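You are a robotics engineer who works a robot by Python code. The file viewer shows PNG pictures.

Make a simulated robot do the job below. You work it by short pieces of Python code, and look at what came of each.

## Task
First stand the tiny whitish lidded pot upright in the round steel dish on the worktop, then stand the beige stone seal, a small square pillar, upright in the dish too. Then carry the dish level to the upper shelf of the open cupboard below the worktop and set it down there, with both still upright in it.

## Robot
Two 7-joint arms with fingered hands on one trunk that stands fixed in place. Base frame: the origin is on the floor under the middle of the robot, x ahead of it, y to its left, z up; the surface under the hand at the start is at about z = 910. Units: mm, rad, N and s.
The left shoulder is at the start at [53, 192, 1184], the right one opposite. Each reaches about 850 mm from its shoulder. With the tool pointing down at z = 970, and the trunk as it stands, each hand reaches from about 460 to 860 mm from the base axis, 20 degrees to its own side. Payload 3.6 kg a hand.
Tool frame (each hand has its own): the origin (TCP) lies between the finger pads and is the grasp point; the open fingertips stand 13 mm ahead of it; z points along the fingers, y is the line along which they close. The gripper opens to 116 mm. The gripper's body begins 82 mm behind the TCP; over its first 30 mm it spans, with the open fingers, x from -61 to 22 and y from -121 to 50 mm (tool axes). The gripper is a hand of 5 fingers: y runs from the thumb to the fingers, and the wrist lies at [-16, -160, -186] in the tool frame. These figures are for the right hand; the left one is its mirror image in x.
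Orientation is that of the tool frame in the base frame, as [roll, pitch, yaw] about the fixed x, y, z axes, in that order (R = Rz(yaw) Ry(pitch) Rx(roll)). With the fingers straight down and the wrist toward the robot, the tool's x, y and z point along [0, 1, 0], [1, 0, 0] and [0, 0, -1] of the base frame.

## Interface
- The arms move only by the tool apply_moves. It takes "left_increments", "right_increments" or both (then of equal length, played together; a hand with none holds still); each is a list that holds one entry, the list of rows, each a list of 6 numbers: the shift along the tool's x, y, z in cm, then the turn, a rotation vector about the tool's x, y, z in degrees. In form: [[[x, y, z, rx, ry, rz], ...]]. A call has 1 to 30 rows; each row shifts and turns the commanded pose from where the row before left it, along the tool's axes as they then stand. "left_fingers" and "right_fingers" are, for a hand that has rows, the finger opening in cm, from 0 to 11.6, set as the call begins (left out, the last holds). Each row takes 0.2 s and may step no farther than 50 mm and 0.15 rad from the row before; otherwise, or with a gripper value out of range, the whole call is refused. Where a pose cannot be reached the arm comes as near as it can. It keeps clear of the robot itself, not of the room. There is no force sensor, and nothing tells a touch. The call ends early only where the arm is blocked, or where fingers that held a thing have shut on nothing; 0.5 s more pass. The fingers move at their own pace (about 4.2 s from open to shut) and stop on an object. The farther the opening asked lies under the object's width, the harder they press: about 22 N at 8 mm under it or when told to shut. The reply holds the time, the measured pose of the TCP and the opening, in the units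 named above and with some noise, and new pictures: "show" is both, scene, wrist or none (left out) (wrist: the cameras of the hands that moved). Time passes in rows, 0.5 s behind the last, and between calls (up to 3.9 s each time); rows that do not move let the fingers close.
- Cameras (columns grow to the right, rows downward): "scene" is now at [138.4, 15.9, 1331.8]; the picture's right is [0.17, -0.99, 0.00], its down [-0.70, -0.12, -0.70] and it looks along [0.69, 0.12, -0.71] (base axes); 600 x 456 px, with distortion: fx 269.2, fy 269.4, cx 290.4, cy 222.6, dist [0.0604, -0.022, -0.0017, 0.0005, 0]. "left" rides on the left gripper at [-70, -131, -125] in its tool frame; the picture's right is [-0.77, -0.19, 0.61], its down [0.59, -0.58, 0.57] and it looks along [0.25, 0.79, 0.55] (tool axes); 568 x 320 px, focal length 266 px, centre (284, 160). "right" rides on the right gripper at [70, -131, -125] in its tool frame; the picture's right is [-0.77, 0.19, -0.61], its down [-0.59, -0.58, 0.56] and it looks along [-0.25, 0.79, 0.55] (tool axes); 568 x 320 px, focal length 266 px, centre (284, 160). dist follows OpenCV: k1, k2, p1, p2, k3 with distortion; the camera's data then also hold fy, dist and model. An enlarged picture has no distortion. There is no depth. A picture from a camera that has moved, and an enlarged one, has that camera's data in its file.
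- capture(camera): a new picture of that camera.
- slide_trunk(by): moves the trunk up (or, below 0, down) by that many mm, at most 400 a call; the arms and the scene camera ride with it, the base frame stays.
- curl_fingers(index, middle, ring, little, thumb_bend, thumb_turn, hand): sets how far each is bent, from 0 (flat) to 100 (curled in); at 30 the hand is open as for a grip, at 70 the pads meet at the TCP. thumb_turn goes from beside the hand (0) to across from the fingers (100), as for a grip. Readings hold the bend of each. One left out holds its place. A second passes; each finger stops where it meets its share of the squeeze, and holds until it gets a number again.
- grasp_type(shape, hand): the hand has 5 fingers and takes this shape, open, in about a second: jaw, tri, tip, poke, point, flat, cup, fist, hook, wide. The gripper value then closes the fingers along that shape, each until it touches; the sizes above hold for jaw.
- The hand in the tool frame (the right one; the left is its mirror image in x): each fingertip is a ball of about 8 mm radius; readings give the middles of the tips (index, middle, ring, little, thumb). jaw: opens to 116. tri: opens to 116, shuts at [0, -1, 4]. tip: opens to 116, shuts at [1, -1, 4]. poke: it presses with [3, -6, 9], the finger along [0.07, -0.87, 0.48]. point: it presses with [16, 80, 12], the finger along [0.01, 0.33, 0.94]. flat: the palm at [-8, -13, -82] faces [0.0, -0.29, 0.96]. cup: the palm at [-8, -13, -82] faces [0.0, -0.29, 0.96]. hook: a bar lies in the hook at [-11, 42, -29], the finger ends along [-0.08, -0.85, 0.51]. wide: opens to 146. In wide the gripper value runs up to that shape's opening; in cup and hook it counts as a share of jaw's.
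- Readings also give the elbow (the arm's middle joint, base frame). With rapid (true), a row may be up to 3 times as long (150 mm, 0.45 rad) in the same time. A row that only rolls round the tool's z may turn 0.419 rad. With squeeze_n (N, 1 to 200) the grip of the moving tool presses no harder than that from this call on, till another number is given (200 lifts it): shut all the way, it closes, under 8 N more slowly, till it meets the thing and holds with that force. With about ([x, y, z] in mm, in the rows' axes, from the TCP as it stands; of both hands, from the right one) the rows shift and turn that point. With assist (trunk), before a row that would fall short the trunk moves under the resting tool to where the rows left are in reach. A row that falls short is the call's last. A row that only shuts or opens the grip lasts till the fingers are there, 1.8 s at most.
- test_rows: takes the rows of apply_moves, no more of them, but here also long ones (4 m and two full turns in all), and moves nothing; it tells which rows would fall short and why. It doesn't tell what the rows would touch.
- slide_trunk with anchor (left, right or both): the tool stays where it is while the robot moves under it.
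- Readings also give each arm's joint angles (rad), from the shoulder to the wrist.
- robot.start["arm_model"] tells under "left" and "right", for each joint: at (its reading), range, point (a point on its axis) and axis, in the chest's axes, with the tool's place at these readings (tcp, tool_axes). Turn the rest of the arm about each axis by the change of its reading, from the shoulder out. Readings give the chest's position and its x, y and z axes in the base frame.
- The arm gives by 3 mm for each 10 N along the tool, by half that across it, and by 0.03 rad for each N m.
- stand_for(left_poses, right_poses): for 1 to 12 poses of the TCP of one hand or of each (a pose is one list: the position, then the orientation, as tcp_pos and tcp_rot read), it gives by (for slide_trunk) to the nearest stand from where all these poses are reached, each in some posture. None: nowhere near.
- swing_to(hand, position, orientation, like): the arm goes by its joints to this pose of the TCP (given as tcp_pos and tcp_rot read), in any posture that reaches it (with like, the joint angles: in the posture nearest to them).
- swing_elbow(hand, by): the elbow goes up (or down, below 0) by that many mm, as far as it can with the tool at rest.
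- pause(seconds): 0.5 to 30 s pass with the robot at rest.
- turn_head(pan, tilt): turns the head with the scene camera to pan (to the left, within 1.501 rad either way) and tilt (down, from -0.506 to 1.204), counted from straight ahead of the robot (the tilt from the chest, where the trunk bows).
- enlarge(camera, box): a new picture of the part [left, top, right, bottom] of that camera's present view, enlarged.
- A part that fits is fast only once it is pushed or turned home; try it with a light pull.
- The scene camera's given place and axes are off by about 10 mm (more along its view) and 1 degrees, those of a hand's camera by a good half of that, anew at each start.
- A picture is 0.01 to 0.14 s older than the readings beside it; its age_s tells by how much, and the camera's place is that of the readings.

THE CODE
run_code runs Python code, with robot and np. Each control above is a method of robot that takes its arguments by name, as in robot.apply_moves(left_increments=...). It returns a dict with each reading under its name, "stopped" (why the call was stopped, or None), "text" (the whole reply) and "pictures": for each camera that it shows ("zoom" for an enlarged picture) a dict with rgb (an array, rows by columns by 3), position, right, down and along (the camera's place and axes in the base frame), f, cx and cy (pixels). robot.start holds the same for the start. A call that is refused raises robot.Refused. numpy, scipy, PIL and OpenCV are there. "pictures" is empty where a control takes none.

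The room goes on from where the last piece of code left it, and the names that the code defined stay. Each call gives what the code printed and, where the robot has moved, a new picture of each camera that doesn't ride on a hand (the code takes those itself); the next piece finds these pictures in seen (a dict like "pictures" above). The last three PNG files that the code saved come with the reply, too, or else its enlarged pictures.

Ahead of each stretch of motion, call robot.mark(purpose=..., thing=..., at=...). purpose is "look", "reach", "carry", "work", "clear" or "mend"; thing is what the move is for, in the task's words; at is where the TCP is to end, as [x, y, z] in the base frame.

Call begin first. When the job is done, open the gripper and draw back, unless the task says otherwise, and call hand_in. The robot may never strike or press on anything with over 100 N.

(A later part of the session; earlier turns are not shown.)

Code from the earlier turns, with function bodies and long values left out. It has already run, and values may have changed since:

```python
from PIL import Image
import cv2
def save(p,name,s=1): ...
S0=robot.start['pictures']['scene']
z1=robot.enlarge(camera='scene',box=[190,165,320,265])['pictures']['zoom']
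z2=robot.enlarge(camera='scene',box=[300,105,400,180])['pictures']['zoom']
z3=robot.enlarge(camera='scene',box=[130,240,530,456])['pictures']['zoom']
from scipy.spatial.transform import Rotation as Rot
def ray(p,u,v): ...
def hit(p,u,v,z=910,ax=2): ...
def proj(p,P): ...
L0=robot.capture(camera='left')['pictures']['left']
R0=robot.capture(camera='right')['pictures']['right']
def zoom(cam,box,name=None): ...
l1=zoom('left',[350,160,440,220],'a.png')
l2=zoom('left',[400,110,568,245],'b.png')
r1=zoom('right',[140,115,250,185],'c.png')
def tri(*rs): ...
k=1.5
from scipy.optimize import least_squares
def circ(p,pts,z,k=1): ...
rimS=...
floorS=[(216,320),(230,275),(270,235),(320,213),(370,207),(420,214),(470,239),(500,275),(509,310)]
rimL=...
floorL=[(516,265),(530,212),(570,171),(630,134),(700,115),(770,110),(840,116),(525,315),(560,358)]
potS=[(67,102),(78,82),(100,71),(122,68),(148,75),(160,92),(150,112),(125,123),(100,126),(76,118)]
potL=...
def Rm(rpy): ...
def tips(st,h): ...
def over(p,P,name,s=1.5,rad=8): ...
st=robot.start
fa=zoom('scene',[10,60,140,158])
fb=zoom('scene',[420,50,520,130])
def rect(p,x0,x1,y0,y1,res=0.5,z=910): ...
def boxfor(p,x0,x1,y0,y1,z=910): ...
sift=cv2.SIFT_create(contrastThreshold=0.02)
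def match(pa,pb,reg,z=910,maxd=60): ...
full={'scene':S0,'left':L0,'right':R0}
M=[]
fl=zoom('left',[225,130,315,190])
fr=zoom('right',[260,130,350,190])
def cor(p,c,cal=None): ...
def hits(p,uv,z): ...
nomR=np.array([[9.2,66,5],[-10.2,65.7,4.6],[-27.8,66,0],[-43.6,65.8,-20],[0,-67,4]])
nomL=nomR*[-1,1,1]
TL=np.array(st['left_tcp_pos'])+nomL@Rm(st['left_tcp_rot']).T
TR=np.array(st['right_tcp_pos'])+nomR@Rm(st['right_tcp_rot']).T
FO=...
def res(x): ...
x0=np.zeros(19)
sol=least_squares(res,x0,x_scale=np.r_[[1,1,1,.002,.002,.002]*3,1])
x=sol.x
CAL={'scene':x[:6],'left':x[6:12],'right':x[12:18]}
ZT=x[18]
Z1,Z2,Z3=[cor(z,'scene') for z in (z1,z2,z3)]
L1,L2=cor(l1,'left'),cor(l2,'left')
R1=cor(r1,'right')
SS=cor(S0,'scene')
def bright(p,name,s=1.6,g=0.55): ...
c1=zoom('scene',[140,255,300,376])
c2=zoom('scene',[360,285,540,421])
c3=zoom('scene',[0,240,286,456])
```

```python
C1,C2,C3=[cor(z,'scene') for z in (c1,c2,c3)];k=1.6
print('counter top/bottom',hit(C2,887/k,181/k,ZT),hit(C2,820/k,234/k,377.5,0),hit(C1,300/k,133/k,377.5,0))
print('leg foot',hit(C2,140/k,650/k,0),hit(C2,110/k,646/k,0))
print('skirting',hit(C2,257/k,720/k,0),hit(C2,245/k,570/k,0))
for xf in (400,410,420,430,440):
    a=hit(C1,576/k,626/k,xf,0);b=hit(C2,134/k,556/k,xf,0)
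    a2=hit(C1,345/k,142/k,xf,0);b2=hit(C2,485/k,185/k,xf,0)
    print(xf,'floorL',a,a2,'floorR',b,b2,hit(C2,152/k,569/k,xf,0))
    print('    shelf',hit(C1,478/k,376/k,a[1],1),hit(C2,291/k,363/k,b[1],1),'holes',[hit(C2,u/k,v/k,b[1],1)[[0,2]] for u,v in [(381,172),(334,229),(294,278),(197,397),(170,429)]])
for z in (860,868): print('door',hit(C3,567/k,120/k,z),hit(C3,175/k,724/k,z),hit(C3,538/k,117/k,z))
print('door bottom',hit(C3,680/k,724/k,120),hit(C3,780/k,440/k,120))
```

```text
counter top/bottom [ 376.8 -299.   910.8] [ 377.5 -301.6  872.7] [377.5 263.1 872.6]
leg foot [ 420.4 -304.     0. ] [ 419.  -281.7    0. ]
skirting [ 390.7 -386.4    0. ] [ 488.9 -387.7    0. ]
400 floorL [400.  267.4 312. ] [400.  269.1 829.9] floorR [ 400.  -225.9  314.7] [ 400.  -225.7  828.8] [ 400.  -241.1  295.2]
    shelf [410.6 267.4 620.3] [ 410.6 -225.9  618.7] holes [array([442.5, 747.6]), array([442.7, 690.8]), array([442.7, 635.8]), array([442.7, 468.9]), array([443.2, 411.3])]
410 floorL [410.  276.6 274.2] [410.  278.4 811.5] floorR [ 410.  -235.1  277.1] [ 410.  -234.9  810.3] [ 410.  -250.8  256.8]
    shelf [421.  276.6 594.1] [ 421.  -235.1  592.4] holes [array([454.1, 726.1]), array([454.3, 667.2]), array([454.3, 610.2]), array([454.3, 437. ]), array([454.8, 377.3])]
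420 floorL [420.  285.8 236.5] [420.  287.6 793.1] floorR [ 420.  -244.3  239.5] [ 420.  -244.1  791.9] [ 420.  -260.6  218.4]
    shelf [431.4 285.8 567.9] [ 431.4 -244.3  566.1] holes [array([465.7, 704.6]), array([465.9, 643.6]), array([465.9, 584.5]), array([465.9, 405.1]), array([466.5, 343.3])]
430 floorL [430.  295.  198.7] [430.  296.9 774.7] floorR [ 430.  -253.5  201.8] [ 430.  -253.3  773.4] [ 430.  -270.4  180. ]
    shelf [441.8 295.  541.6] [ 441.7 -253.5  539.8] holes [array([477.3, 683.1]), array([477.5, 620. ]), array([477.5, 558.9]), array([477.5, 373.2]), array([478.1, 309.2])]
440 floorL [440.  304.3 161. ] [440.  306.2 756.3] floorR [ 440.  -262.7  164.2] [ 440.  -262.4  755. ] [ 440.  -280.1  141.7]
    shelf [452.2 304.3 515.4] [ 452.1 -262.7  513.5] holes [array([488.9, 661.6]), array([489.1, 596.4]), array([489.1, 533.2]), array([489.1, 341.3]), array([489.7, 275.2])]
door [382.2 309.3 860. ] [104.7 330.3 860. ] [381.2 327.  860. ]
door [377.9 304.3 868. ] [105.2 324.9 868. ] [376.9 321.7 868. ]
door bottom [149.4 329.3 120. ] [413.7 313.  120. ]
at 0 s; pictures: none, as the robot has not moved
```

```python
AM=robot.start['arm_model']
def fk(h,q,cp=None,cA=None):
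    m=AM[h];R=np.eye(3);t=np.zeros(3);pts=[];axs=[]
    for i in range(7):
        p=np.array(m['point'][i]);a=np.array(m['axis'][i]);a=a/np.linalg.norm(a)
        pts.append(R@p+t);axs.append(R@a)
        Ri=cv2.Rodrigues(a*(q[i]-m['at'][i]))[0]
        t=t+R@(p-Ri@p);R=R@Ri
    P=R@np.array(m['tcp'])+t;T=R@np.array(m['tool_axes']).T
    cp=np.array(st['chest position']) if cp is None else cp
    cA=np.array(st['chest axes']).T if cA is None else cA
    return cp+cA@P,cA@T,cp+np.array(pts)@cA.T,np.array(axs)@cA.T
for h in ('left','right'):
    P,T,pts,_=fk(h,st[h+'_joint angles']);print(P,pts)
def pose(s,h): return np.array(s[h+'_tcp_pos'],float),Rm(s[h+'_tcp_rot'])
def rows_of(P0,R0,path):
    rows=[]
    for P,R in path:
        rows.append([float(v) for v in np.r_[R0.T@(P-P0)/10,np.degrees(Rot.from_matrix(R0.T@R).as_rotvec())]]);P0,R0=P,R
    return rows
P0,R0_=pose(st,'right')
r=robot.test_rows(right_increments=[rows_of(P0,R0_,[(np.array([775,-71,1060.]),R0_),(np.array([775,-71,975.]),R0_),(np.array([775,-71,1050.]),R0_),(np.array([470,100,1050.]),R0_),(np.array([470,100,990.]),R0_)])])
print(r)
print(robot.stand_for(right_poses=[[540,-60,550,-3.14,0,1.571]]))
print('wall corner',[hit(SS,u,v,1010,0) for u,v in [(485,110),(465,160)]], hit(SS,200,110,ZT),hit(SS,400,123,ZT))
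d1=zoom('scene',[225,215,315,283]);bright(d1,'a.png')
d2=zoom('left',[455,170,568,240]);bright(d2,'b.png',2)
```

```text
[ 427.7  338.6 1168.4] [[  47.7  124.8 1184.4]
 [  52.6  192.6 1184.6]
 [  60.7  285.3 1174.1]
 [ 100.7  501.9 1169.5]
 [ 164.3  470.5 1235.3]
 [ 267.6  354.7 1354.7]
 [ 308.5  354.8 1317.9]]
[ 579.6 -158.  1160.7] [[  47.7 -124.4 1184.5]
 [  67.  -188.9 1194. ]
 [ 144.2 -231.  1161.8]
 [ 339.6 -317.8 1108.5]
 [ 384.1 -277.3 1184.2]
 [ 419.3 -174.4 1347. ]
 [ 460.2 -174.3 1310.2]]
{'stopped': None, 'text': 'every row is in reach\nright fingertips at the last pose, as now bent (base frame): [[536.0, 109.0, 985.0], [536.0, 90.0, 985.0], [536.0, 72.0, 990.0], [536.0, 56.0, 1010.0], [403.0, 100.0, 986.0]]', 'every row is in reach': '', 'right fingertips at the last pose, as now bent (base frame)': [[536.0, 109.0, 985.0], [536.0, 90.0, 985.0], [536.0, 72.0, 990.0], [536.0, 56.0, 1010.0], [403.0, 100.0, 986.0]], 'pictures': {}}
{'stopped': None, 'text': 'by: -100.0', 'by': -100.0, 'pictures': {}}
wall corner [array([1010. , -393.3,  957.5]), array([1010. , -412.9,  791.5])] [986.7 491.1 910.8] [ 998.4 -171.2  910.8]
at 0 s; pictures: scene, a.png, b.png
```

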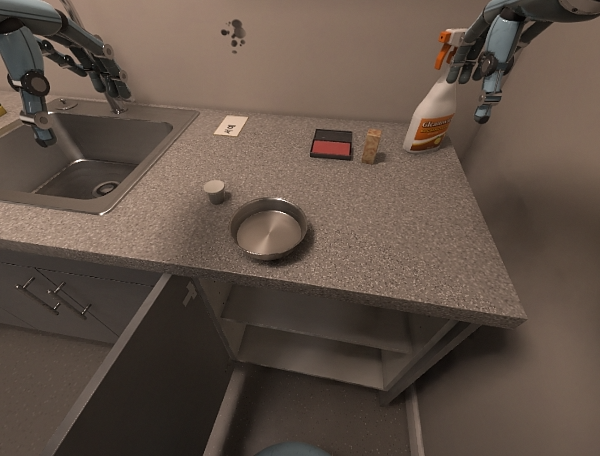

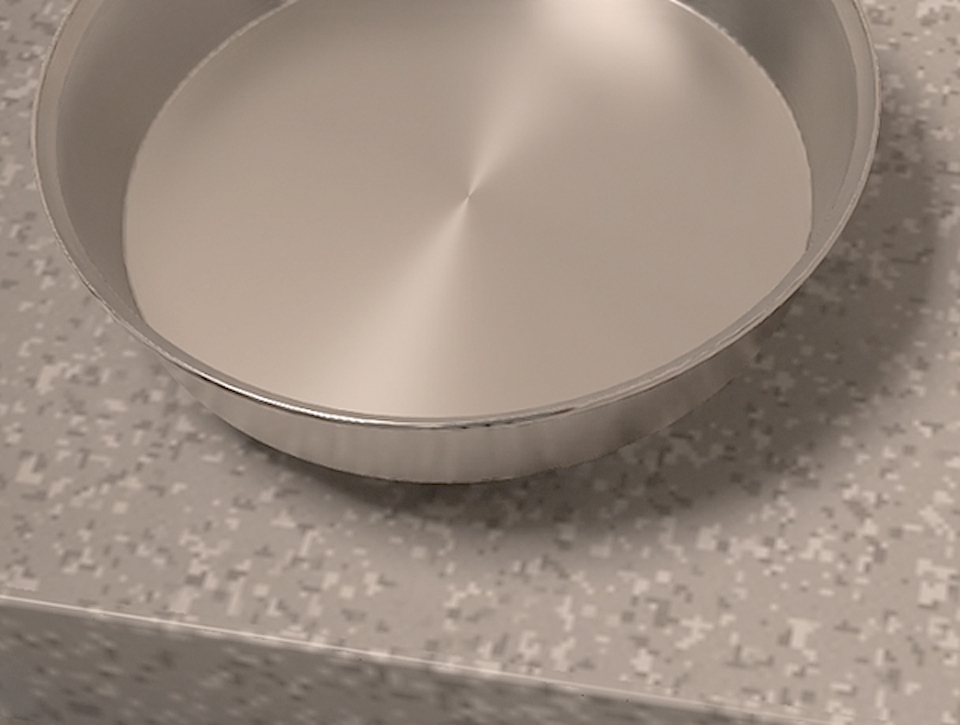

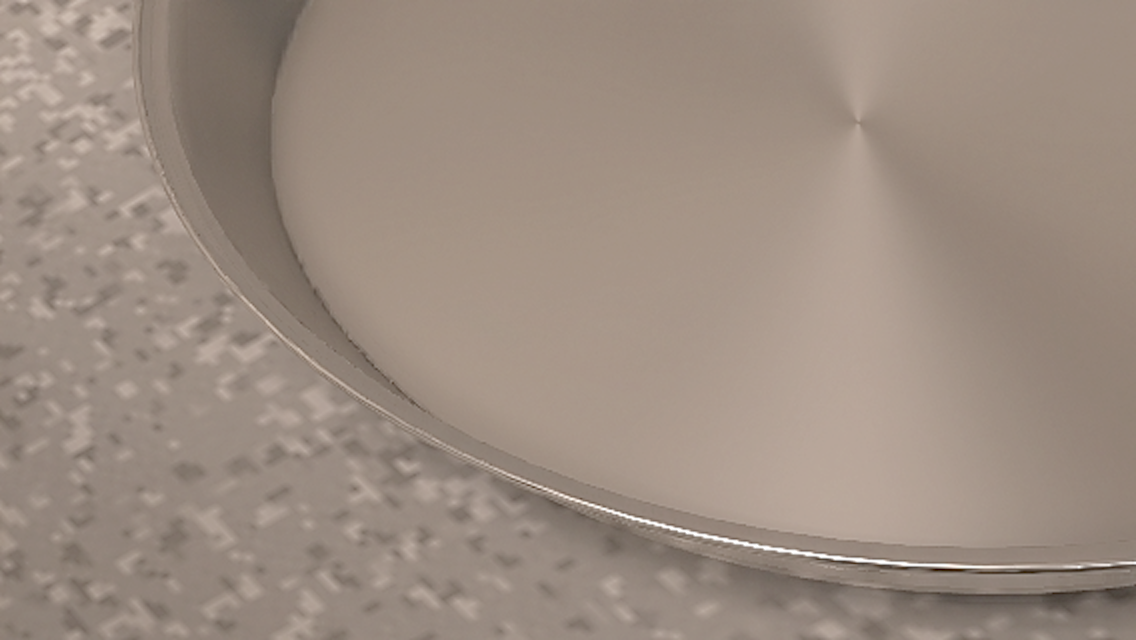

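```python
D1=cor(d1,'scene');D2=cor(d2,'left');DC=np.array([469.5,126.8])
for h in (0,4,8,10,12,16):
    print(h,[round(np.linalg.norm(hit(D1,u/1.6,v/1.6,ZT+h)[:2]-DC),1) for u,v in [(200,401),(300,459),(440,483),(600,457),(700,405)]],[round(np.linalg.norm(hit(D2,u/2,v/2,ZT+h)[:2]-DC),1) for u,v in [(1000,594),(800,574),(700,549)]])
print('rim')
for h in (38,40,42):
    print(h,[round(np.linalg.norm(hit(D1,u/1.6,v/1.6,ZT+h)[:2]-DC),1) for u,v in [(31,140),(420,428),(880,90)]],[round(np.linalg.norm(hit(D2,u/2,v/2,ZT+h)[:2]-DC),1) for u,v in [(132,30),(1000,571)]])
print('lip inner')
for h in (34,36,38,40):
    print(h,[round(np.linalg.norm(hit(D1,u/1.6,v/1.6,ZT+h)[:2]-DC),1) for u,v in [(56,140),(855,90)]],[round(np.linalg.norm(hit(D2,u/2,v/2,ZT+h)[:2]-DC),1) for u,v in [(166,30)]])
print('pad',[hit(Z2,u,v,ZT) for u,v in [(60,310),(305,333)]],hit(Z2,305,302,ZT+18),hit(Z2,315,160,ZT+8))
print('bottle',[hit(SS,u,v,ZT) for u,v in [(404,148),(420,153),(440,148)]])
e1=zoom('scene',[0,0,200,151]);e2=zoom('scene',[420,0,600,136]);bright(e1,'a.png',1.6,.7);bright(e2,'b.png',1.6,.7);
```

```text
0 [np.float64(60.3), np.float64(57.9), np.float64(56.1), np.float64(56.5), np.float64(58.0)] [np.float64(59.6), np.float64(59.3), np.float64(59.3)]
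4 [np.float64(61.6), np.float64(60.1), np.float64(59.0), np.float64(59.2), np.float64(60.2)] [np.float64(61.3), np.float64(61.0), np.float64(60.9)]
8 [np.float64(63.0), np.float64(62.4), np.float64(61.8), np.float64(62.0), np.float64(62.3)] [np.float64(63.1), np.float64(62.7), np.float64(62.5)]
10 [np.float64(63.8), np.float64(63.6), np.float64(63.2), np.float64(63.3), np.float64(63.5)] [np.float64(63.9), np.float64(63.6), np.float64(63.3)]
12 [np.float64(64.5), np.float64(64.8), np.float64(64.7), np.float64(64.7), np.float64(64.6)] [np.float64(64.8), np.float64(64.4), np.float64(64.1)]
16 [np.float64(66.2), np.float64(67.2), np.float64(67.5), np.float64(67.5), np.float64(66.9)] [np.float64(66.5), np.float64(66.1), np.float64(65.7)]
rim
38 [np.float64(75.6), np.float64(72.5), np.float64(75.1)] [np.float64(75.7), np.float64(73.5)]
40 [np.float64(75.2), np.float64(74.0), np.float64(74.9)] [np.float64(75.2), np.float64(74.3)]
42 [np.float64(74.9), np.float64(75.4), np.float64(74.8)] [np.float64(74.8), np.float64(75.2)]
lip inner
34 [np.float64(72.1), np.float64(71.1)] [np.float64(72.5)]
36 [np.float64(71.6), np.float64(70.9)] [np.float64(72.0)]
38 [np.float64(71.2), np.float64(70.7)] [np.float64(71.5)]
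40 [np.float64(70.9), np.float64(70.5)] [np.float64(71.0)]
pad [array([768.1,  83.6, 910.8]), array([767.7, -25.7, 910.8])] [763.8 -23.1 928.8] [909.2 -25.8 918.8]
bottle [array([ 851.4, -169.3,  910.8]), array([ 831.5, -208.5,  910.8]), array([ 864.6, -264.6,  910.8])]
at 0 s; pictures: a.png, b.png
```

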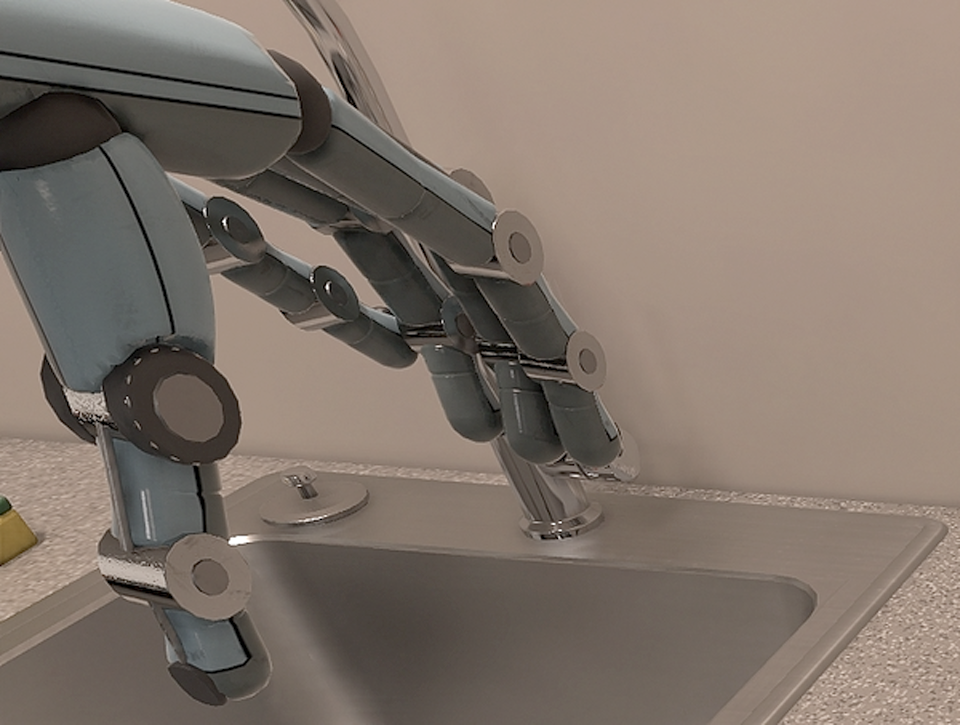

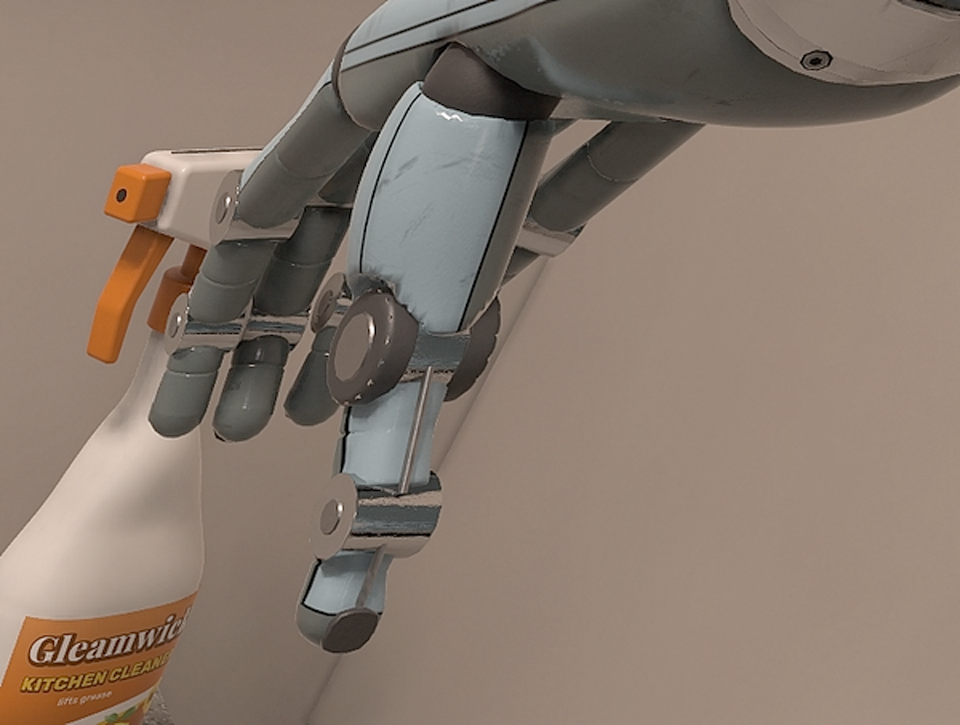

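```python
E1=cor(e1,'scene');LL=cor(L0,'left');Pl,Rl=pose(st,'left')
for n,a,b in [('PIP',(519,246),(497,226)),('DIP',(587,359),(541,269)),('tMCP',(188,406),(530,447)),('tIP',(211,577),(600,545))]:
    X,e=tri(ray(E1,a[0]/1.6,a[1]/1.6),ray(LL,b[0]/2,b[1]/2));print(n,Rl.T@(X-Pl),e)
RD=np.array([[0,1,0],[1,0,0],[0,0,-1.]]).T
def Rx(d): return Rot.from_euler('x',d,degrees=True).as_matrix()
def Ry(d): return Rot.from_euler('y',d,degrees=True).as_matrix()
def Rz(d): return Rot.from_euler('z',d,degrees=True).as_matrix()
def cradle(h,D,roll=30,psi=0,Y=60,hh=28,yaw=0):
    s=1 if h=='left' else -1
    Q=Rz(yaw)@Rz(s*psi)
    return np.array(D,float)+Q@np.array([0,s*Y,hh]),Q@Rx(-s*roll)@RD
def p6(P,R): return [float(v) for v in np.r_[P,Rot.from_matrix(R).as_euler('xyz')]]
for h in ('left','right'):
    P,R=cradle(h,[0,0,0]);s=1 if h=='right' else -1
    print(h,'wrist',P+R@np.array([-16*s,-160,-186]),'cam',P+R@np.array([70*s,-131,-125]),P+(nomR*[s,1,1])@R.T)
for D in ([469.5,126.8,911],[285,20,935],[285,20,545],[555,20,519]):
    print(D,robot.stand_for(left_poses=[p6(*cradle('left',D))],right_poses=[p6(*cradle('right',D))])['text'])
kw={}
for h in ('left','right'):
    kw[h+'_increments']=[rows_of(*pose(st,h),[cradle(h,D) for D in ([560,127,950],[497,127,570],[497,127,595],[310,20,595],[285,20,595],[555,20,595],[555,20,570])])]
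print(robot.test_rows(**kw)['text'])
```

```text
PIP [-19.6  57.4 -50.7] [0.8, 0.8]
DIP [-17.1  67.5 -18.3] [0.0, 0.0]
tMCP [-15.4 -52.5 -48.3] [1.0, 1.0]
tIP [-10.4 -65.7 -17.4] [0.1, 0.1]
left wrist [-160.   166.9  181.1] cam [-131.    61.9  171.3] [[ 66.   49.5  28.3]
 [ 65.7  66.5  18.9]
 [ 66.   84.1  14.1]
 [ 65.8 107.8  23.5]
 [-67.   58.   24.5]]
right wrist [-160.  -166.9  181.1] cam [-131.   -61.9  171.3] [[  66.   -49.5   28.3]
 [  65.7  -66.5   18.9]
 [  66.   -84.1   14.1]
 [  65.8 -107.8   23.5]
 [ -67.   -58.    24.5]]
[469.5, 126.8, 911] by: 0.0
[285, 20, 935] by: 200.0
[285, 20, 545] by: 0.0
[555, 20, 519] by: -200.0
every row is in reach
left fingertips at the last pose, as now bent (base frame): [[621.0, 70.0, 598.0], [621.0, 87.0, 589.0], [621.0, 105.0, 584.0], [621.0, 129.0, 593.0], [488.0, 79.0, 594.0]]
right fingertips at the last pose, as now bent (base frame): [[621.0, -29.0, 598.0], [621.0, -46.0, 589.0], [621.0, -64.0, 584.0], [621.0, -88.0, 594.0], [488.0, -37.0, 595.0]]
at 0 s; pictures: scene
```

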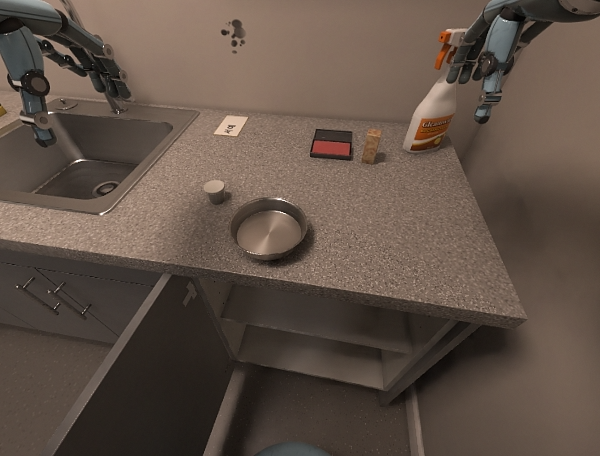

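```python
from scipy.spatial.transform import Slerp
from scipy.ndimage import gaussian_filter1d
CMD={h:(np.array(st[h+'_tcp_pos'],float),RD.copy()) for h in ('left','right')}
cur=st;LOG=[]
def dense(wps,blend=25,n=600):
    P=np.array([w[0] for w in wps],float);Rs=Rot.from_matrix([w[1] for w in wps])
    d=np.maximum(np.linalg.norm(np.diff(P,axis=0),axis=1),(Rs[:-1].inv()*Rs[1:]).magnitude()*350)+1e-6
    s=np.r_[0,np.cumsum(d)];u=np.linspace(0,s[-1],n)
    rv=(Rs[0].inv()*Slerp(s,Rs)(u)).as_rotvec()
    X=np.c_[np.stack([np.interp(u,s,P[:,i]) for i in range(3)],1),rv]
    if blend and len(wps)>2:
        E=np.r_[2*X[0]-X[:0:-1],X,2*X[-1]-X[-2::-1]]
        X=gaussian_filter1d(E,min(blend/s[-1]*n,n/5),axis=0)[n-1:2*n-1]
    return X,Rs[0],s[-1]
def prof(N,ramp=3):
    t=np.arange(N)+.5;v=np.minimum(1,np.minimum(t/ramp,(N-t)/ramp));return np.cumsum(v)/v.sum()
def sample(D,N,ramp=3):
    X,R0,L=D;u=prof(N,ramp)*(len(X)-1)
    Y=np.stack([np.interp(u,np.arange(len(X)),X[:,i]) for i in range(6)],1)
    return [(y[:3],(R0*Rot.from_rotvec(y[3:])).as_matrix()) for y in Y]
def plan(step=32,blend=20,N=None,ramp=3,**hands):
    Ds={h:dense([CMD[h]]+[(np.array(p,float),R) for p,R in w],blend) for h,w in hands.items()}
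    N=N or min(30,int(np.ceil(max(D[2] for D in Ds.values())/step))+ramp)
    return {h:sample(D,N,ramp) for h,D in Ds.items()}
def kwof(paths): return {h+'_increments':[rows_of(*CMD[h],p)] for h,p in paths.items()}
def report(r,hs=('left','right')):
    print('t',r['t'],'stopped',r['stopped'],'chest',r.get('chest position'),r.get('chest axes',[0])[0])
    for h in hs:
        P,R=pose(r,h)
        print(h,P,'err',P-CMD[h][0],np.degrees(Rot.from_matrix(R@CMD[h][1].T).as_rotvec()),'w',r[h+'_grip_width'],'elbow',r[h+'_elbow'],'\n  q',r[h+'_joint angles'],'bend',r[h+'_bend'],'\n  tips',r[h+'_fingertips'])
def run(paths,**kw):
    global cur
    t=robot.test_rows(**kwof(paths))['text']
    if not t.startswith('every row'): print(t);raise RuntimeError('not in reach')
    r=robot.apply_moves(**kwof(paths),**kw);LOG.append((cur,paths,r));cur=r
    for h,p in paths.items(): CMD[h]=p[-1]
    report(r,list(paths))
    if r['stopped']: print(r['text']);raise RuntimeError('stopped')
    return r
POT=np.array([559,269.6,ZT])
robot.mark(purpose='reach',thing='tiny whitish lidded pot',at=[559,269.6,938])
cur=robot.grasp_type(shape='tri',hand='left');print(cur['text'])
r=run(plan(left=[(POT+[0,0,120],RD),(POT+[0,0,70],RD)]),left_fingers=7.0,show='wrist')
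pl=cor(r['pictures']['left'],'left')
def ring(c,rad,n=24): return np.array([np.array(c)+[rad*np.cos(a),rad*np.sin(a),0] for a in np.linspace(0,2*np.pi,n,endpoint=False)])
over(pl,np.r_[ring(POT+[0,0,40],22),ring(POT,17),tips(r,'left')],'a.png',2,1)
zz=cor(zoom('scene',[130,100,290,221]),'scene');over(zz,np.r_[ring(POT+[0,0,40],22),tips(r,'left')],'b.png',1.6,1);
```

```text
t: 0.9
left_tcp_pos: [428.6, 338.1, 1167.5]
left_tcp_rot: [-3.14, 0.002, 1.572]
left_grip_width: 106.7
left_shape: tri
left_bend: [30.0, 30.0, 92.0, 92.0, 36.0, 98.0]
left_fingertips: [[-9.9, 64.5, 5.0], [10.8, 65.6, 4.7], [25.9, -24.6, -46.6], [38.7, -28.8, -51.8], [0.2, -67.1, 4.1]]
left_joint angles: [0.241, 1.456, 0.62, 2.225, 1.407, -1.587, 0.635]
left_elbow: [101.1, 500.4, 1169.7]
right_tcp_pos: [580.3, -158.5, 1160.3]
right_tcp_rot: [-3.14, 0.001, 1.571]
right_grip_width: 116.0
right_shape: jaw
right_bend: [30.0, 30.0, 30.0, 30.0, 30.0, 98.0]
right_fingertips: [[9.2, 65.8, 5.1], [-9.9, 65.5, 5.5], [-27.5, 65.6, 0.4], [-43.4, 65.9, -20.2], [-0.4, -67.0, 4.4]]
right_joint angles: [1.145, 0.658, -0.14, 1.955, 0.618, -2.007, 0.62]
right_elbow: [340.8, -316.5, 1110.6]
trunk travel left (down, up): [-378.0, 384.0]
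chest position: [28.1, 0.4, 1186.2]
chest axes: [[0.9956, 0.0, -0.094], [0.0, 1.0, -0.0002], [0.094, 0.0002, 0.9956]]
head pan, tilt: [0.171, 0.796]
t 3.8 stopped None chest [28.2, 0.4, 1186.2] [0.9956, 0.0, -0.094]
left [558.8 268.7 980.9] err [-0.2 -0.9  0.1] [-0.1  0.1  0.1] w 69.7 elbow [183.8, 466.3, 1098.5] 
  q [0.571, 1.206, -0.337, 2.093, 0.773, -1.237, 0.826] bend [46.0, 46.0, 95.0, 96.0, 46.0, 99.0] 
  tips [[-8.5, 42.4, 4.9], [10.9, 41.7, 3.6], [25.5, -26.5, -51.6], [37.2, -28.9, -60.3], [0.0, -44.3, 4.1]]
at 4 s; pictures: scene, a.png, b.png
```

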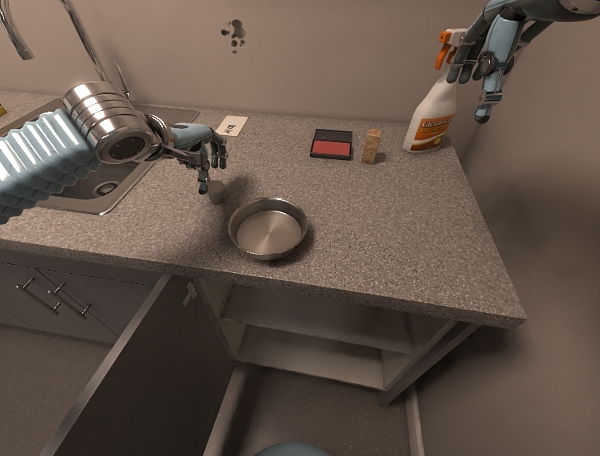

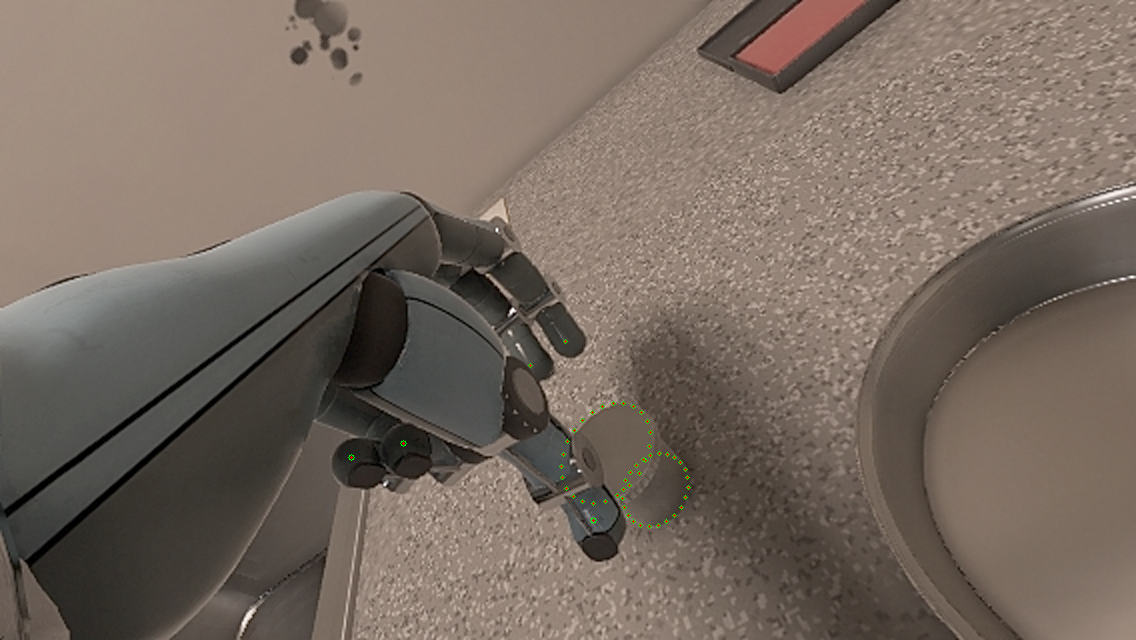

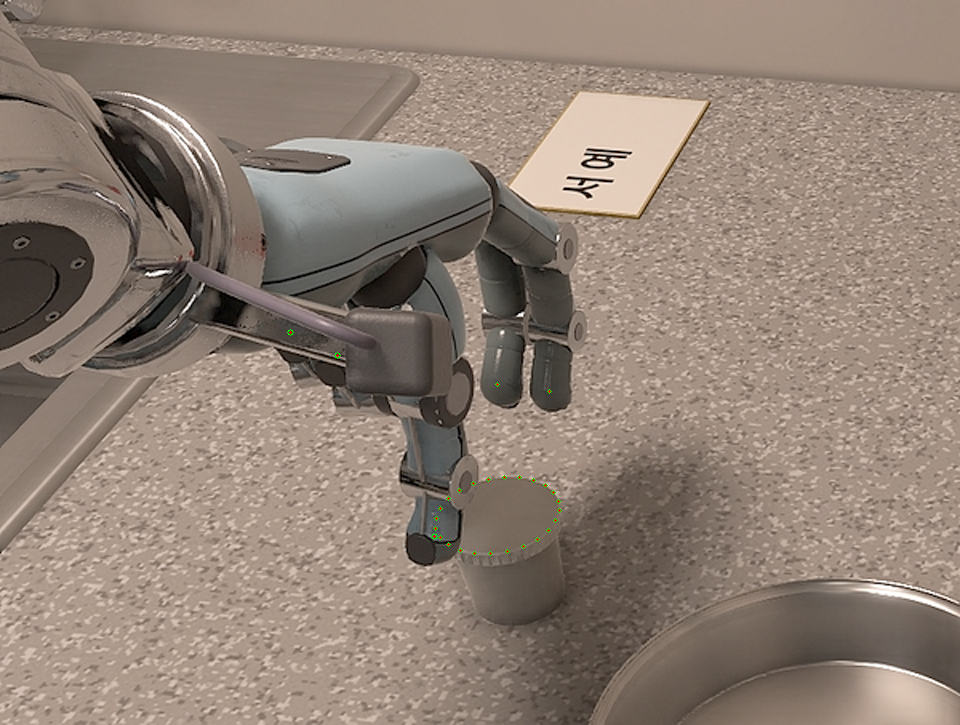

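```python
r=run(plan(left=[(POT+[0,0,30],RD)],N=4,ramp=2),left_fingers=6.0)
def hold(n,*hs): return {h:[CMD[h]]*n for h in hs}
r=run(hold(1,'left'),left_fingers=2.8,squeeze_n=10,show='wrist')
pl=cor(r['pictures']['left'],'left')
over(pl,np.r_[ring(POT+[0,0,40],22),ring(POT,17),tips(r,'left')],'a.png',2,1)
zz=cor(zoom('scene',[160,130,280,221]),'scene');over(zz,np.r_[ring(POT+[0,0,40],22),tips(r,'left')],'b.png',1.6,1);
```

```text
t 5.0 stopped None chest [28.2, 0.3, 1186.2] [0.9956, 0.0, -0.094]
left [558.4 267.5 941.4] err [-0.6 -2.1  0.6] [-0.1  0.2  0.1] w 60.0 elbow [176.0, 461.0, 1078.2] 
  q [0.506, 1.159, -0.374, 2.072, 0.679, -1.176, 0.833] bend [49.0, 49.0, 95.0, 96.0, 49.0, 100.0] 
  tips [[-8.5, 38.0, 6.1], [9.9, 37.4, 3.4], [25.5, -26.5, -51.6], [37.2, -28.9, -60.3], [-0.5, -39.5, 4.2]]
t 6.1 stopped None chest [28.2, 0.3, 1186.2] [0.9956, 0.0, -0.094]
left [558.4 267.7 941.6] err [-0.6 -1.9  0.8] [-0.1  0.1  0.1] w 37.8 elbow [176.0, 461.0, 1078.2] 
  q [0.508, 1.159, -0.374, 2.072, 0.679, -1.176, 0.833] bend [57.0, 56.0, 98.0, 99.0, 57.0, 100.0] 
  tips [[-9.4, 25.7, 4.5], [10.2, 27.7, 3.9], [24.9, -26.4, -57.2], [36.9, -29.1, -66.4], [-0.4, -27.1, 3.8]]
at 6 s; pictures: scene, a.png, b.png
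```

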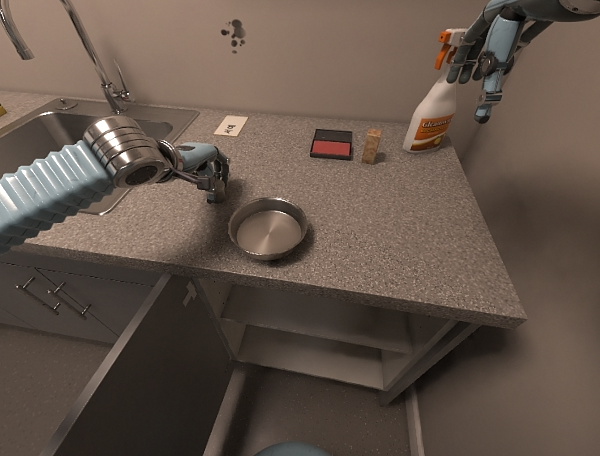

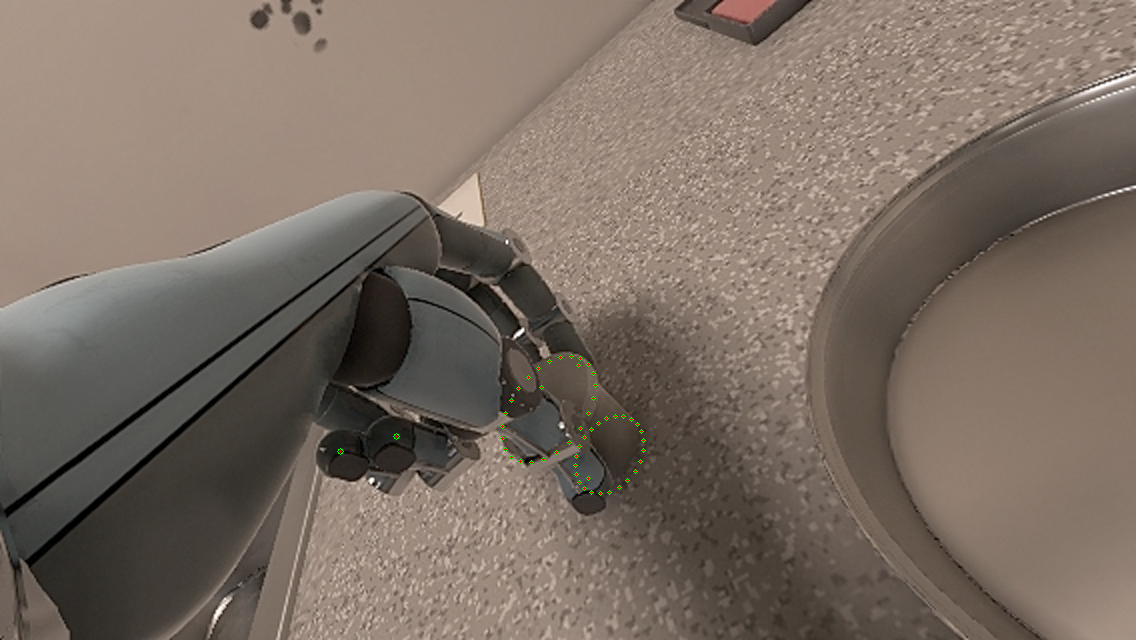

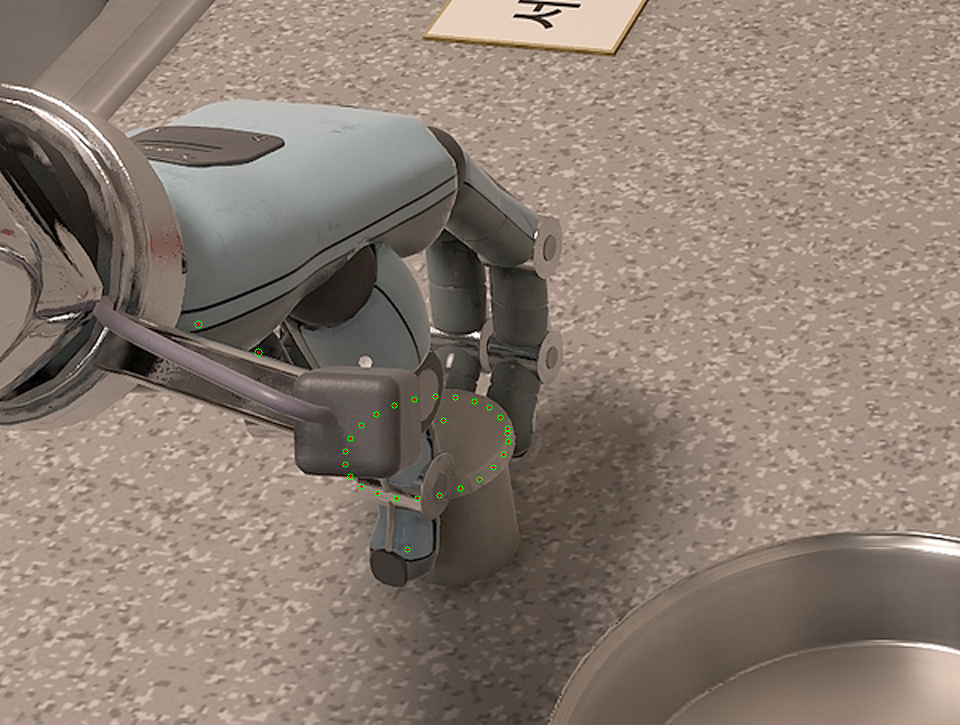

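```python
PP=np.array([469.5,153.5,ZT+12])
robot.mark(purpose='carry',thing='tiny whitish lidded pot',at=list(PP+[0,0,30.5]))
r=run(plan(left=[(POT+[0,0,100],RD),(PP+[0,0,90],RD),(PP+[0,0,40],RD)],step=28,blend=14),show='wrist')
pl=cor(r['pictures']['left'],'left');B=pose(r,'left')[0]+[0.5,1,-30.8]
DISH=np.array([*DC,ZT])
over(pl,np.r_[ring(B+[0,0,40],22),ring(B,17),ring(DISH+[0,0,41],75,48),ring(DISH+[0,0,12],63.3,48)],'a.png',2,1)
zz=cor(zoom('scene',[190,160,330,266]),'scene');over(zz,np.r_[ring(B+[0,0,40],22),ring(B,17),ring(DISH+[0,0,41],75,48)],'b.png',1.6,1);
```

```text
t 9.3 stopped None chest [28.2, 0.3, 1186.2] [0.9956, 0.0, -0.094]
left [469.1 153.1 962.4] err [-0.4 -0.4 -0.4] [-0.1  0.1  0.1] w 38.3 elbow [219.8, 428.5, 1056.3] 
  q [0.656, 1.018, -0.569, 2.477, 0.501, -1.639, 1.161] bend [57.0, 56.0, 100.0, 100.0, 57.0, 100.0] 
  tips [[-8.1, 25.4, 4.9], [10.4, 27.7, 5.0], [26.2, -25.3, -64.8], [38.0, -26.7, -72.1], [0.1, -28.0, 4.8]]
at 9 s; pictures: scene, a.png, b.png
```

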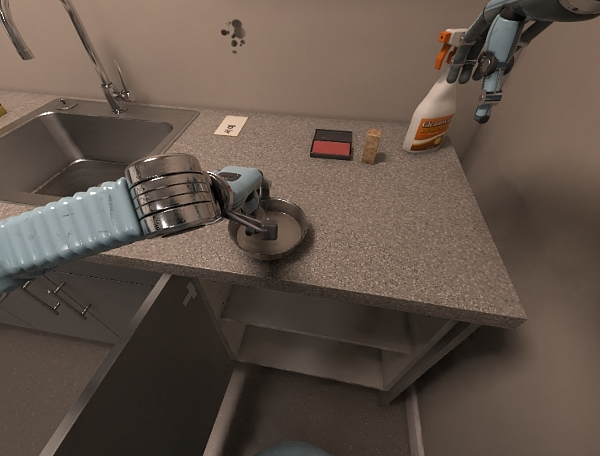

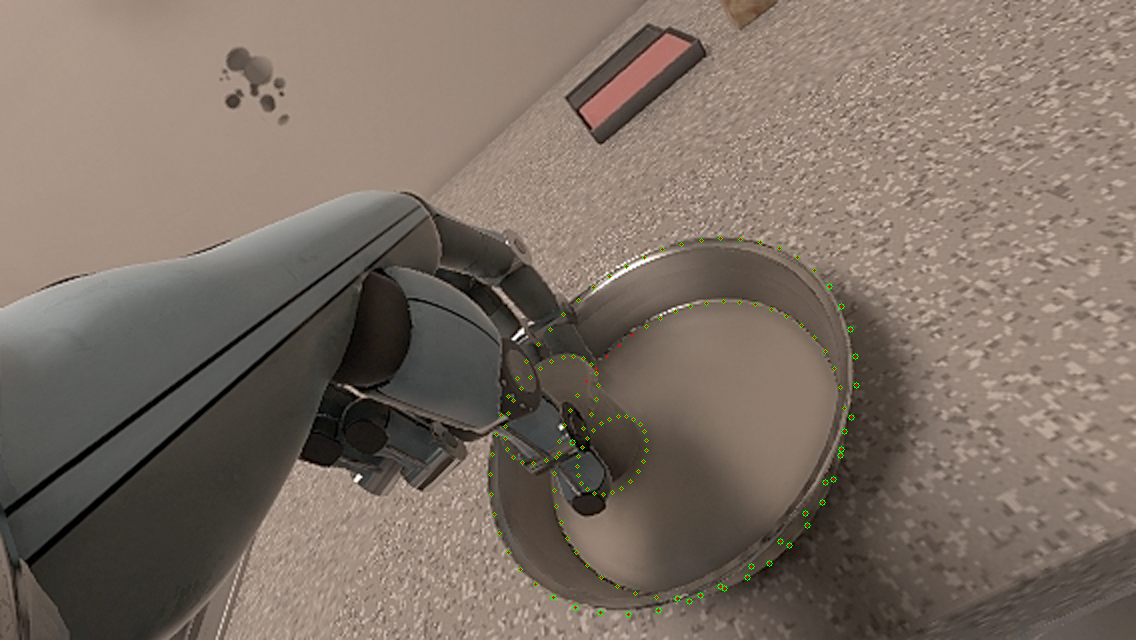

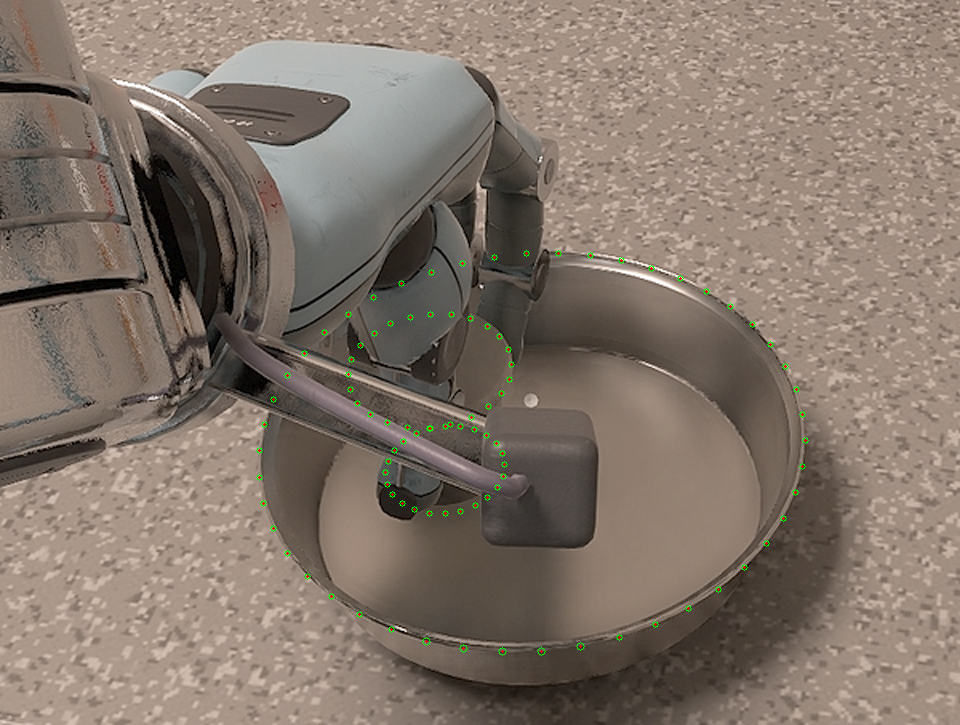

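```python
r=run(plan(left=[(PP+[0,0,30],RD)],N=3,ramp=1))
robot.mark(purpose='clear',thing='tiny whitish lidded pot',at=[469.5,267,975])
r=run(hold(1,'left'),left_fingers=5.8,show='wrist')
pl=cor(r['pictures']['left'],'left');B=PP
over(pl,np.r_[ring(B+[0,0,40],22),ring(B,17),ring(DISH+[0,0,41],75,48),ring(DISH+[0,0,12],63.3,48)],'a.png',2,1);
```

```text
t 10.4 stopped None chest [27.9, 0.2, 1186.2] [0.9956, 0.0, -0.0937]
left [469.4 151.9 954.9] err [-0.1 -1.6  2.1] [ 0.1 -0.3  0. ] w 38.4 elbow [214.6, 426.8, 1052.1] 
  q [0.641, 1.011, -0.583, 2.471, 0.469, -1.623, 1.161] bend [57.0, 56.0, 100.0, 100.0, 56.0, 100.0] 
  tips [[-8.1, 25.4, 4.9], [10.2, 28.2, 4.0], [26.2, -25.3, -64.8], [38.0, -26.7, -72.1], [0.1, -28.0, 4.8]]
t 11.7 stopped None chest [28.2, 0.3, 1186.2] [0.9956, 0.0, -0.094]
left [470.7 152.2 952.3] err [ 1.2 -1.3 -0.5] [-0.1 -0.   0. ] w 59.2 elbow [213.3, 428.5, 1050.5] 
  q [0.639, 1.011, -0.585, 2.47, 0.471, -1.623, 1.161] bend [50.0, 50.0, 96.0, 97.0, 49.0, 100.0] 
  tips [[-9.1, 36.0, 4.2], [10.6, 36.8, 4.6], [24.4, -28.5, -54.2], [37.0, -28.6, -62.5], [0.2, -37.7, 5.6]]
at 12 s; pictures: scene, a.png
```

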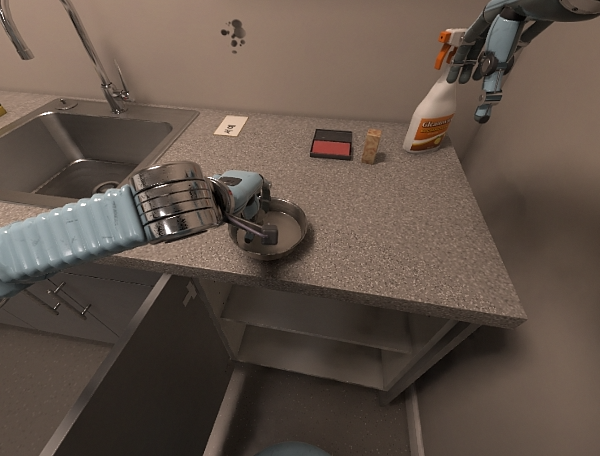

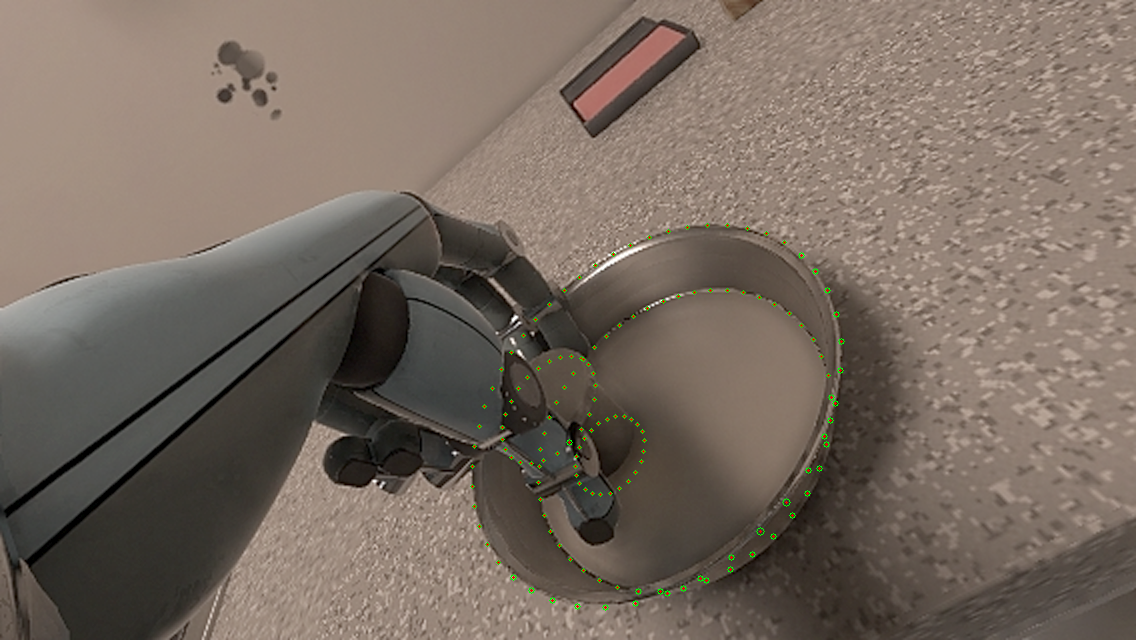

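```python
FB=cor(fb,'scene');RR=cor(R0,'right')
print('trigger tip',tri(ray(FB,(862-720)/1.2,128/1.2),ray(RR,619/2,222/2)))
E2=cor(e2,'scene')
print('nozzle',tri(ray(E2,121/1.6,195/1.6),ray(RR,657/2,165/2)))
print('shoulder edge',hit(SS,417,108,860,0),hit(SS,405,140,860,0))
SEAL=np.array([775,-71,ZT]);RS=Rz(-10.5)@RD
WL=cradle('left',DISH,Y=140,hh=70)
pp=plan(right=[(SEAL+[-20,5,150],RS),(SEAL+[0,0,110],RS),(SEAL+[0,0,68],RS)])
print(robot.test_rows(**kwof(pp))['text'])
zz=cor(zoom('left',[230,150,370,260]),'left');bright(zz,'a.png',2);
```

```text
trigger tip (array([ 850.4, -180.6, 1107.5]), [0.3, 0.3])
nozzle (array([ 853.1, -169.2, 1163.8]), [1.3, 1.3])
shoulder edge [ 860.  -169.6 1017.2] [ 860. -167.  930.]
every row is in reach
right fingertips at the last pose, as now bent (base frame): [[841.0, -74.0, 974.0], [838.0, -93.0, 974.0], [834.0, -111.0, 979.0], [831.0, -126.0, 999.0], [709.0, -59.0, 975.0]]
at 12 s; pictures: scene, a.png
```

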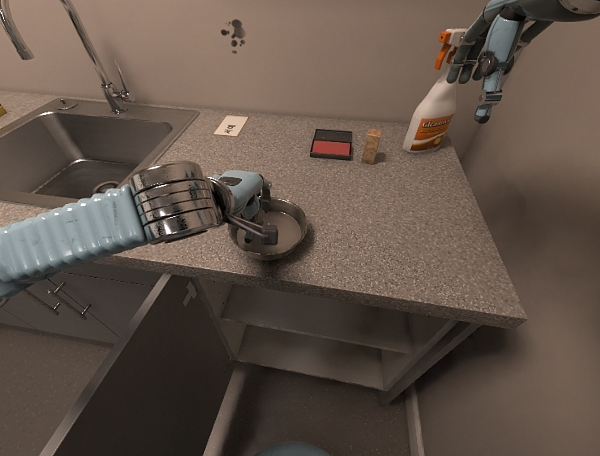

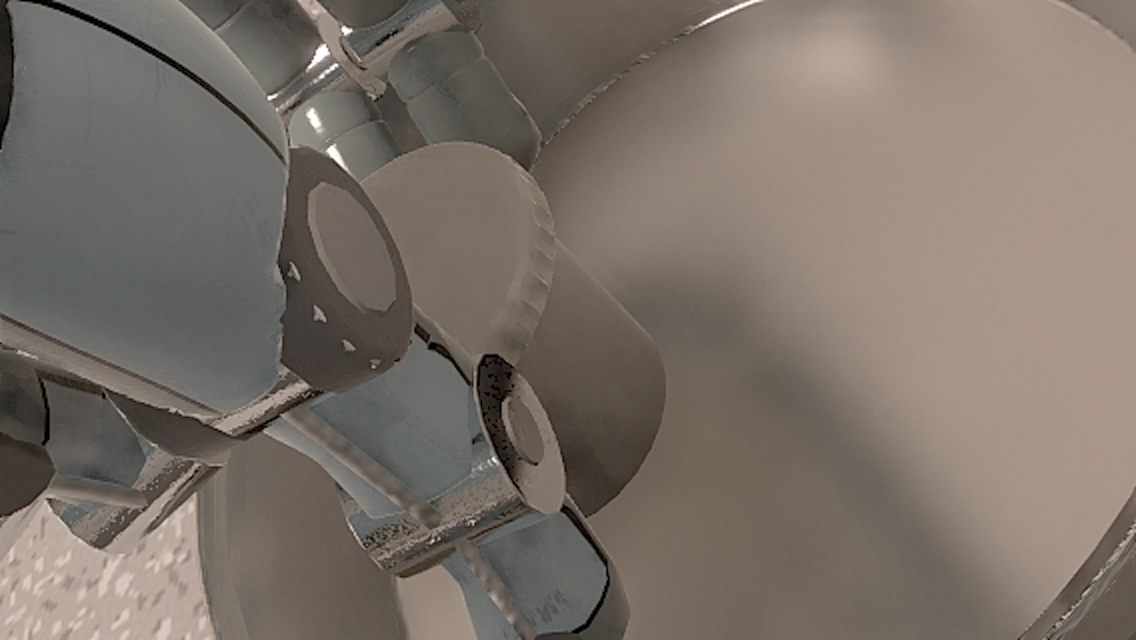

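```python
robot.mark(purpose='clear',thing='tiny whitish lidded pot',at=list(WL[0]))
r=run(plan(left=[(PP+[0,0,95],RD),(PP+[0,60,90],Rx(-16)@RD),WL],step=30,blend=12))
robot.mark(purpose='reach',thing='beige stone seal',at=list(SEAL+[0,0,68]))
cur=robot.grasp_type(shape='tri',hand='right')
r=run(plan(right=[(SEAL+[-25,0,150],RS),(SEAL+[0,0,108],RS)],blend=15),right_fingers=6.0,show='wrist')
def box(c,yaw,w=15,H=80):
    return np.array([np.array(c)+Rz(yaw)@[a*w,b*w,z] for z in (0,H) for a,b in [(-1,1),(-1,-1),(1,-1),(1,1)]])
pr=cor(zoom('right',[170,140,400,300]),'right');over(pr,np.r_[box(SEAL,-10.5),tips(r,'right')],'a.png',2,1)
zs=cor(zoom('scene',[215,185,325,268]),'scene');over(zs,np.r_[ring(PP+[0,0,41.5],22),ring(PP+[0,0,1.5],17),ring(DISH+[0,0,41],75,48)],'b.png',1.6,.5);
```

```text
t 14.7 stopped None chest [28.1, 0.4, 1186.4] [0.9956, 0.0, -0.0938]
left [468.1 265.8 980.9] err [-1.4 -1.   0.1] [ 0.1 -0.3 -0.2] w 59.6 elbow [46.8, 483.1, 1060.4] 
  q [-0.068, 1.147, 0.234, 2.211, 1.194, -0.908, 0.738] bend [50.0, 50.0, 95.0, 96.0, 49.0, 100.0] 
  tips [[-8.2, 37.2, 4.9], [10.6, 36.8, 4.6], [25.3, -25.3, -51.4], [35.7, -28.9, -59.8], [0.2, -37.7, 5.6]]
t 18.8 stopped None chest [28.2, 0.5, 1186.5] [0.9956, -0.0001, -0.0938]
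right [ 775.   -71.8 1019.3] err [ 0.  -0.8  0.5] [-0.  -0.   0.1] w 60.4 elbow [374.9, -197.0, 1128.3] 
  q [1.354, 0.34, -0.545, 0.942, 0.309, -1.299, 0.768] bend [49.0, 50.0, 95.0, 96.0, 49.0, 100.0] 
  tips [[10.0, 37.9, 5.2], [-9.7, 37.5, 4.4], [-25.7, -26.0, -50.6], [-37.4, -29.0, -59.3], [-0.3, -38.8, 5.1]]
at 19 s; pictures: scene, a.png, b.png
```

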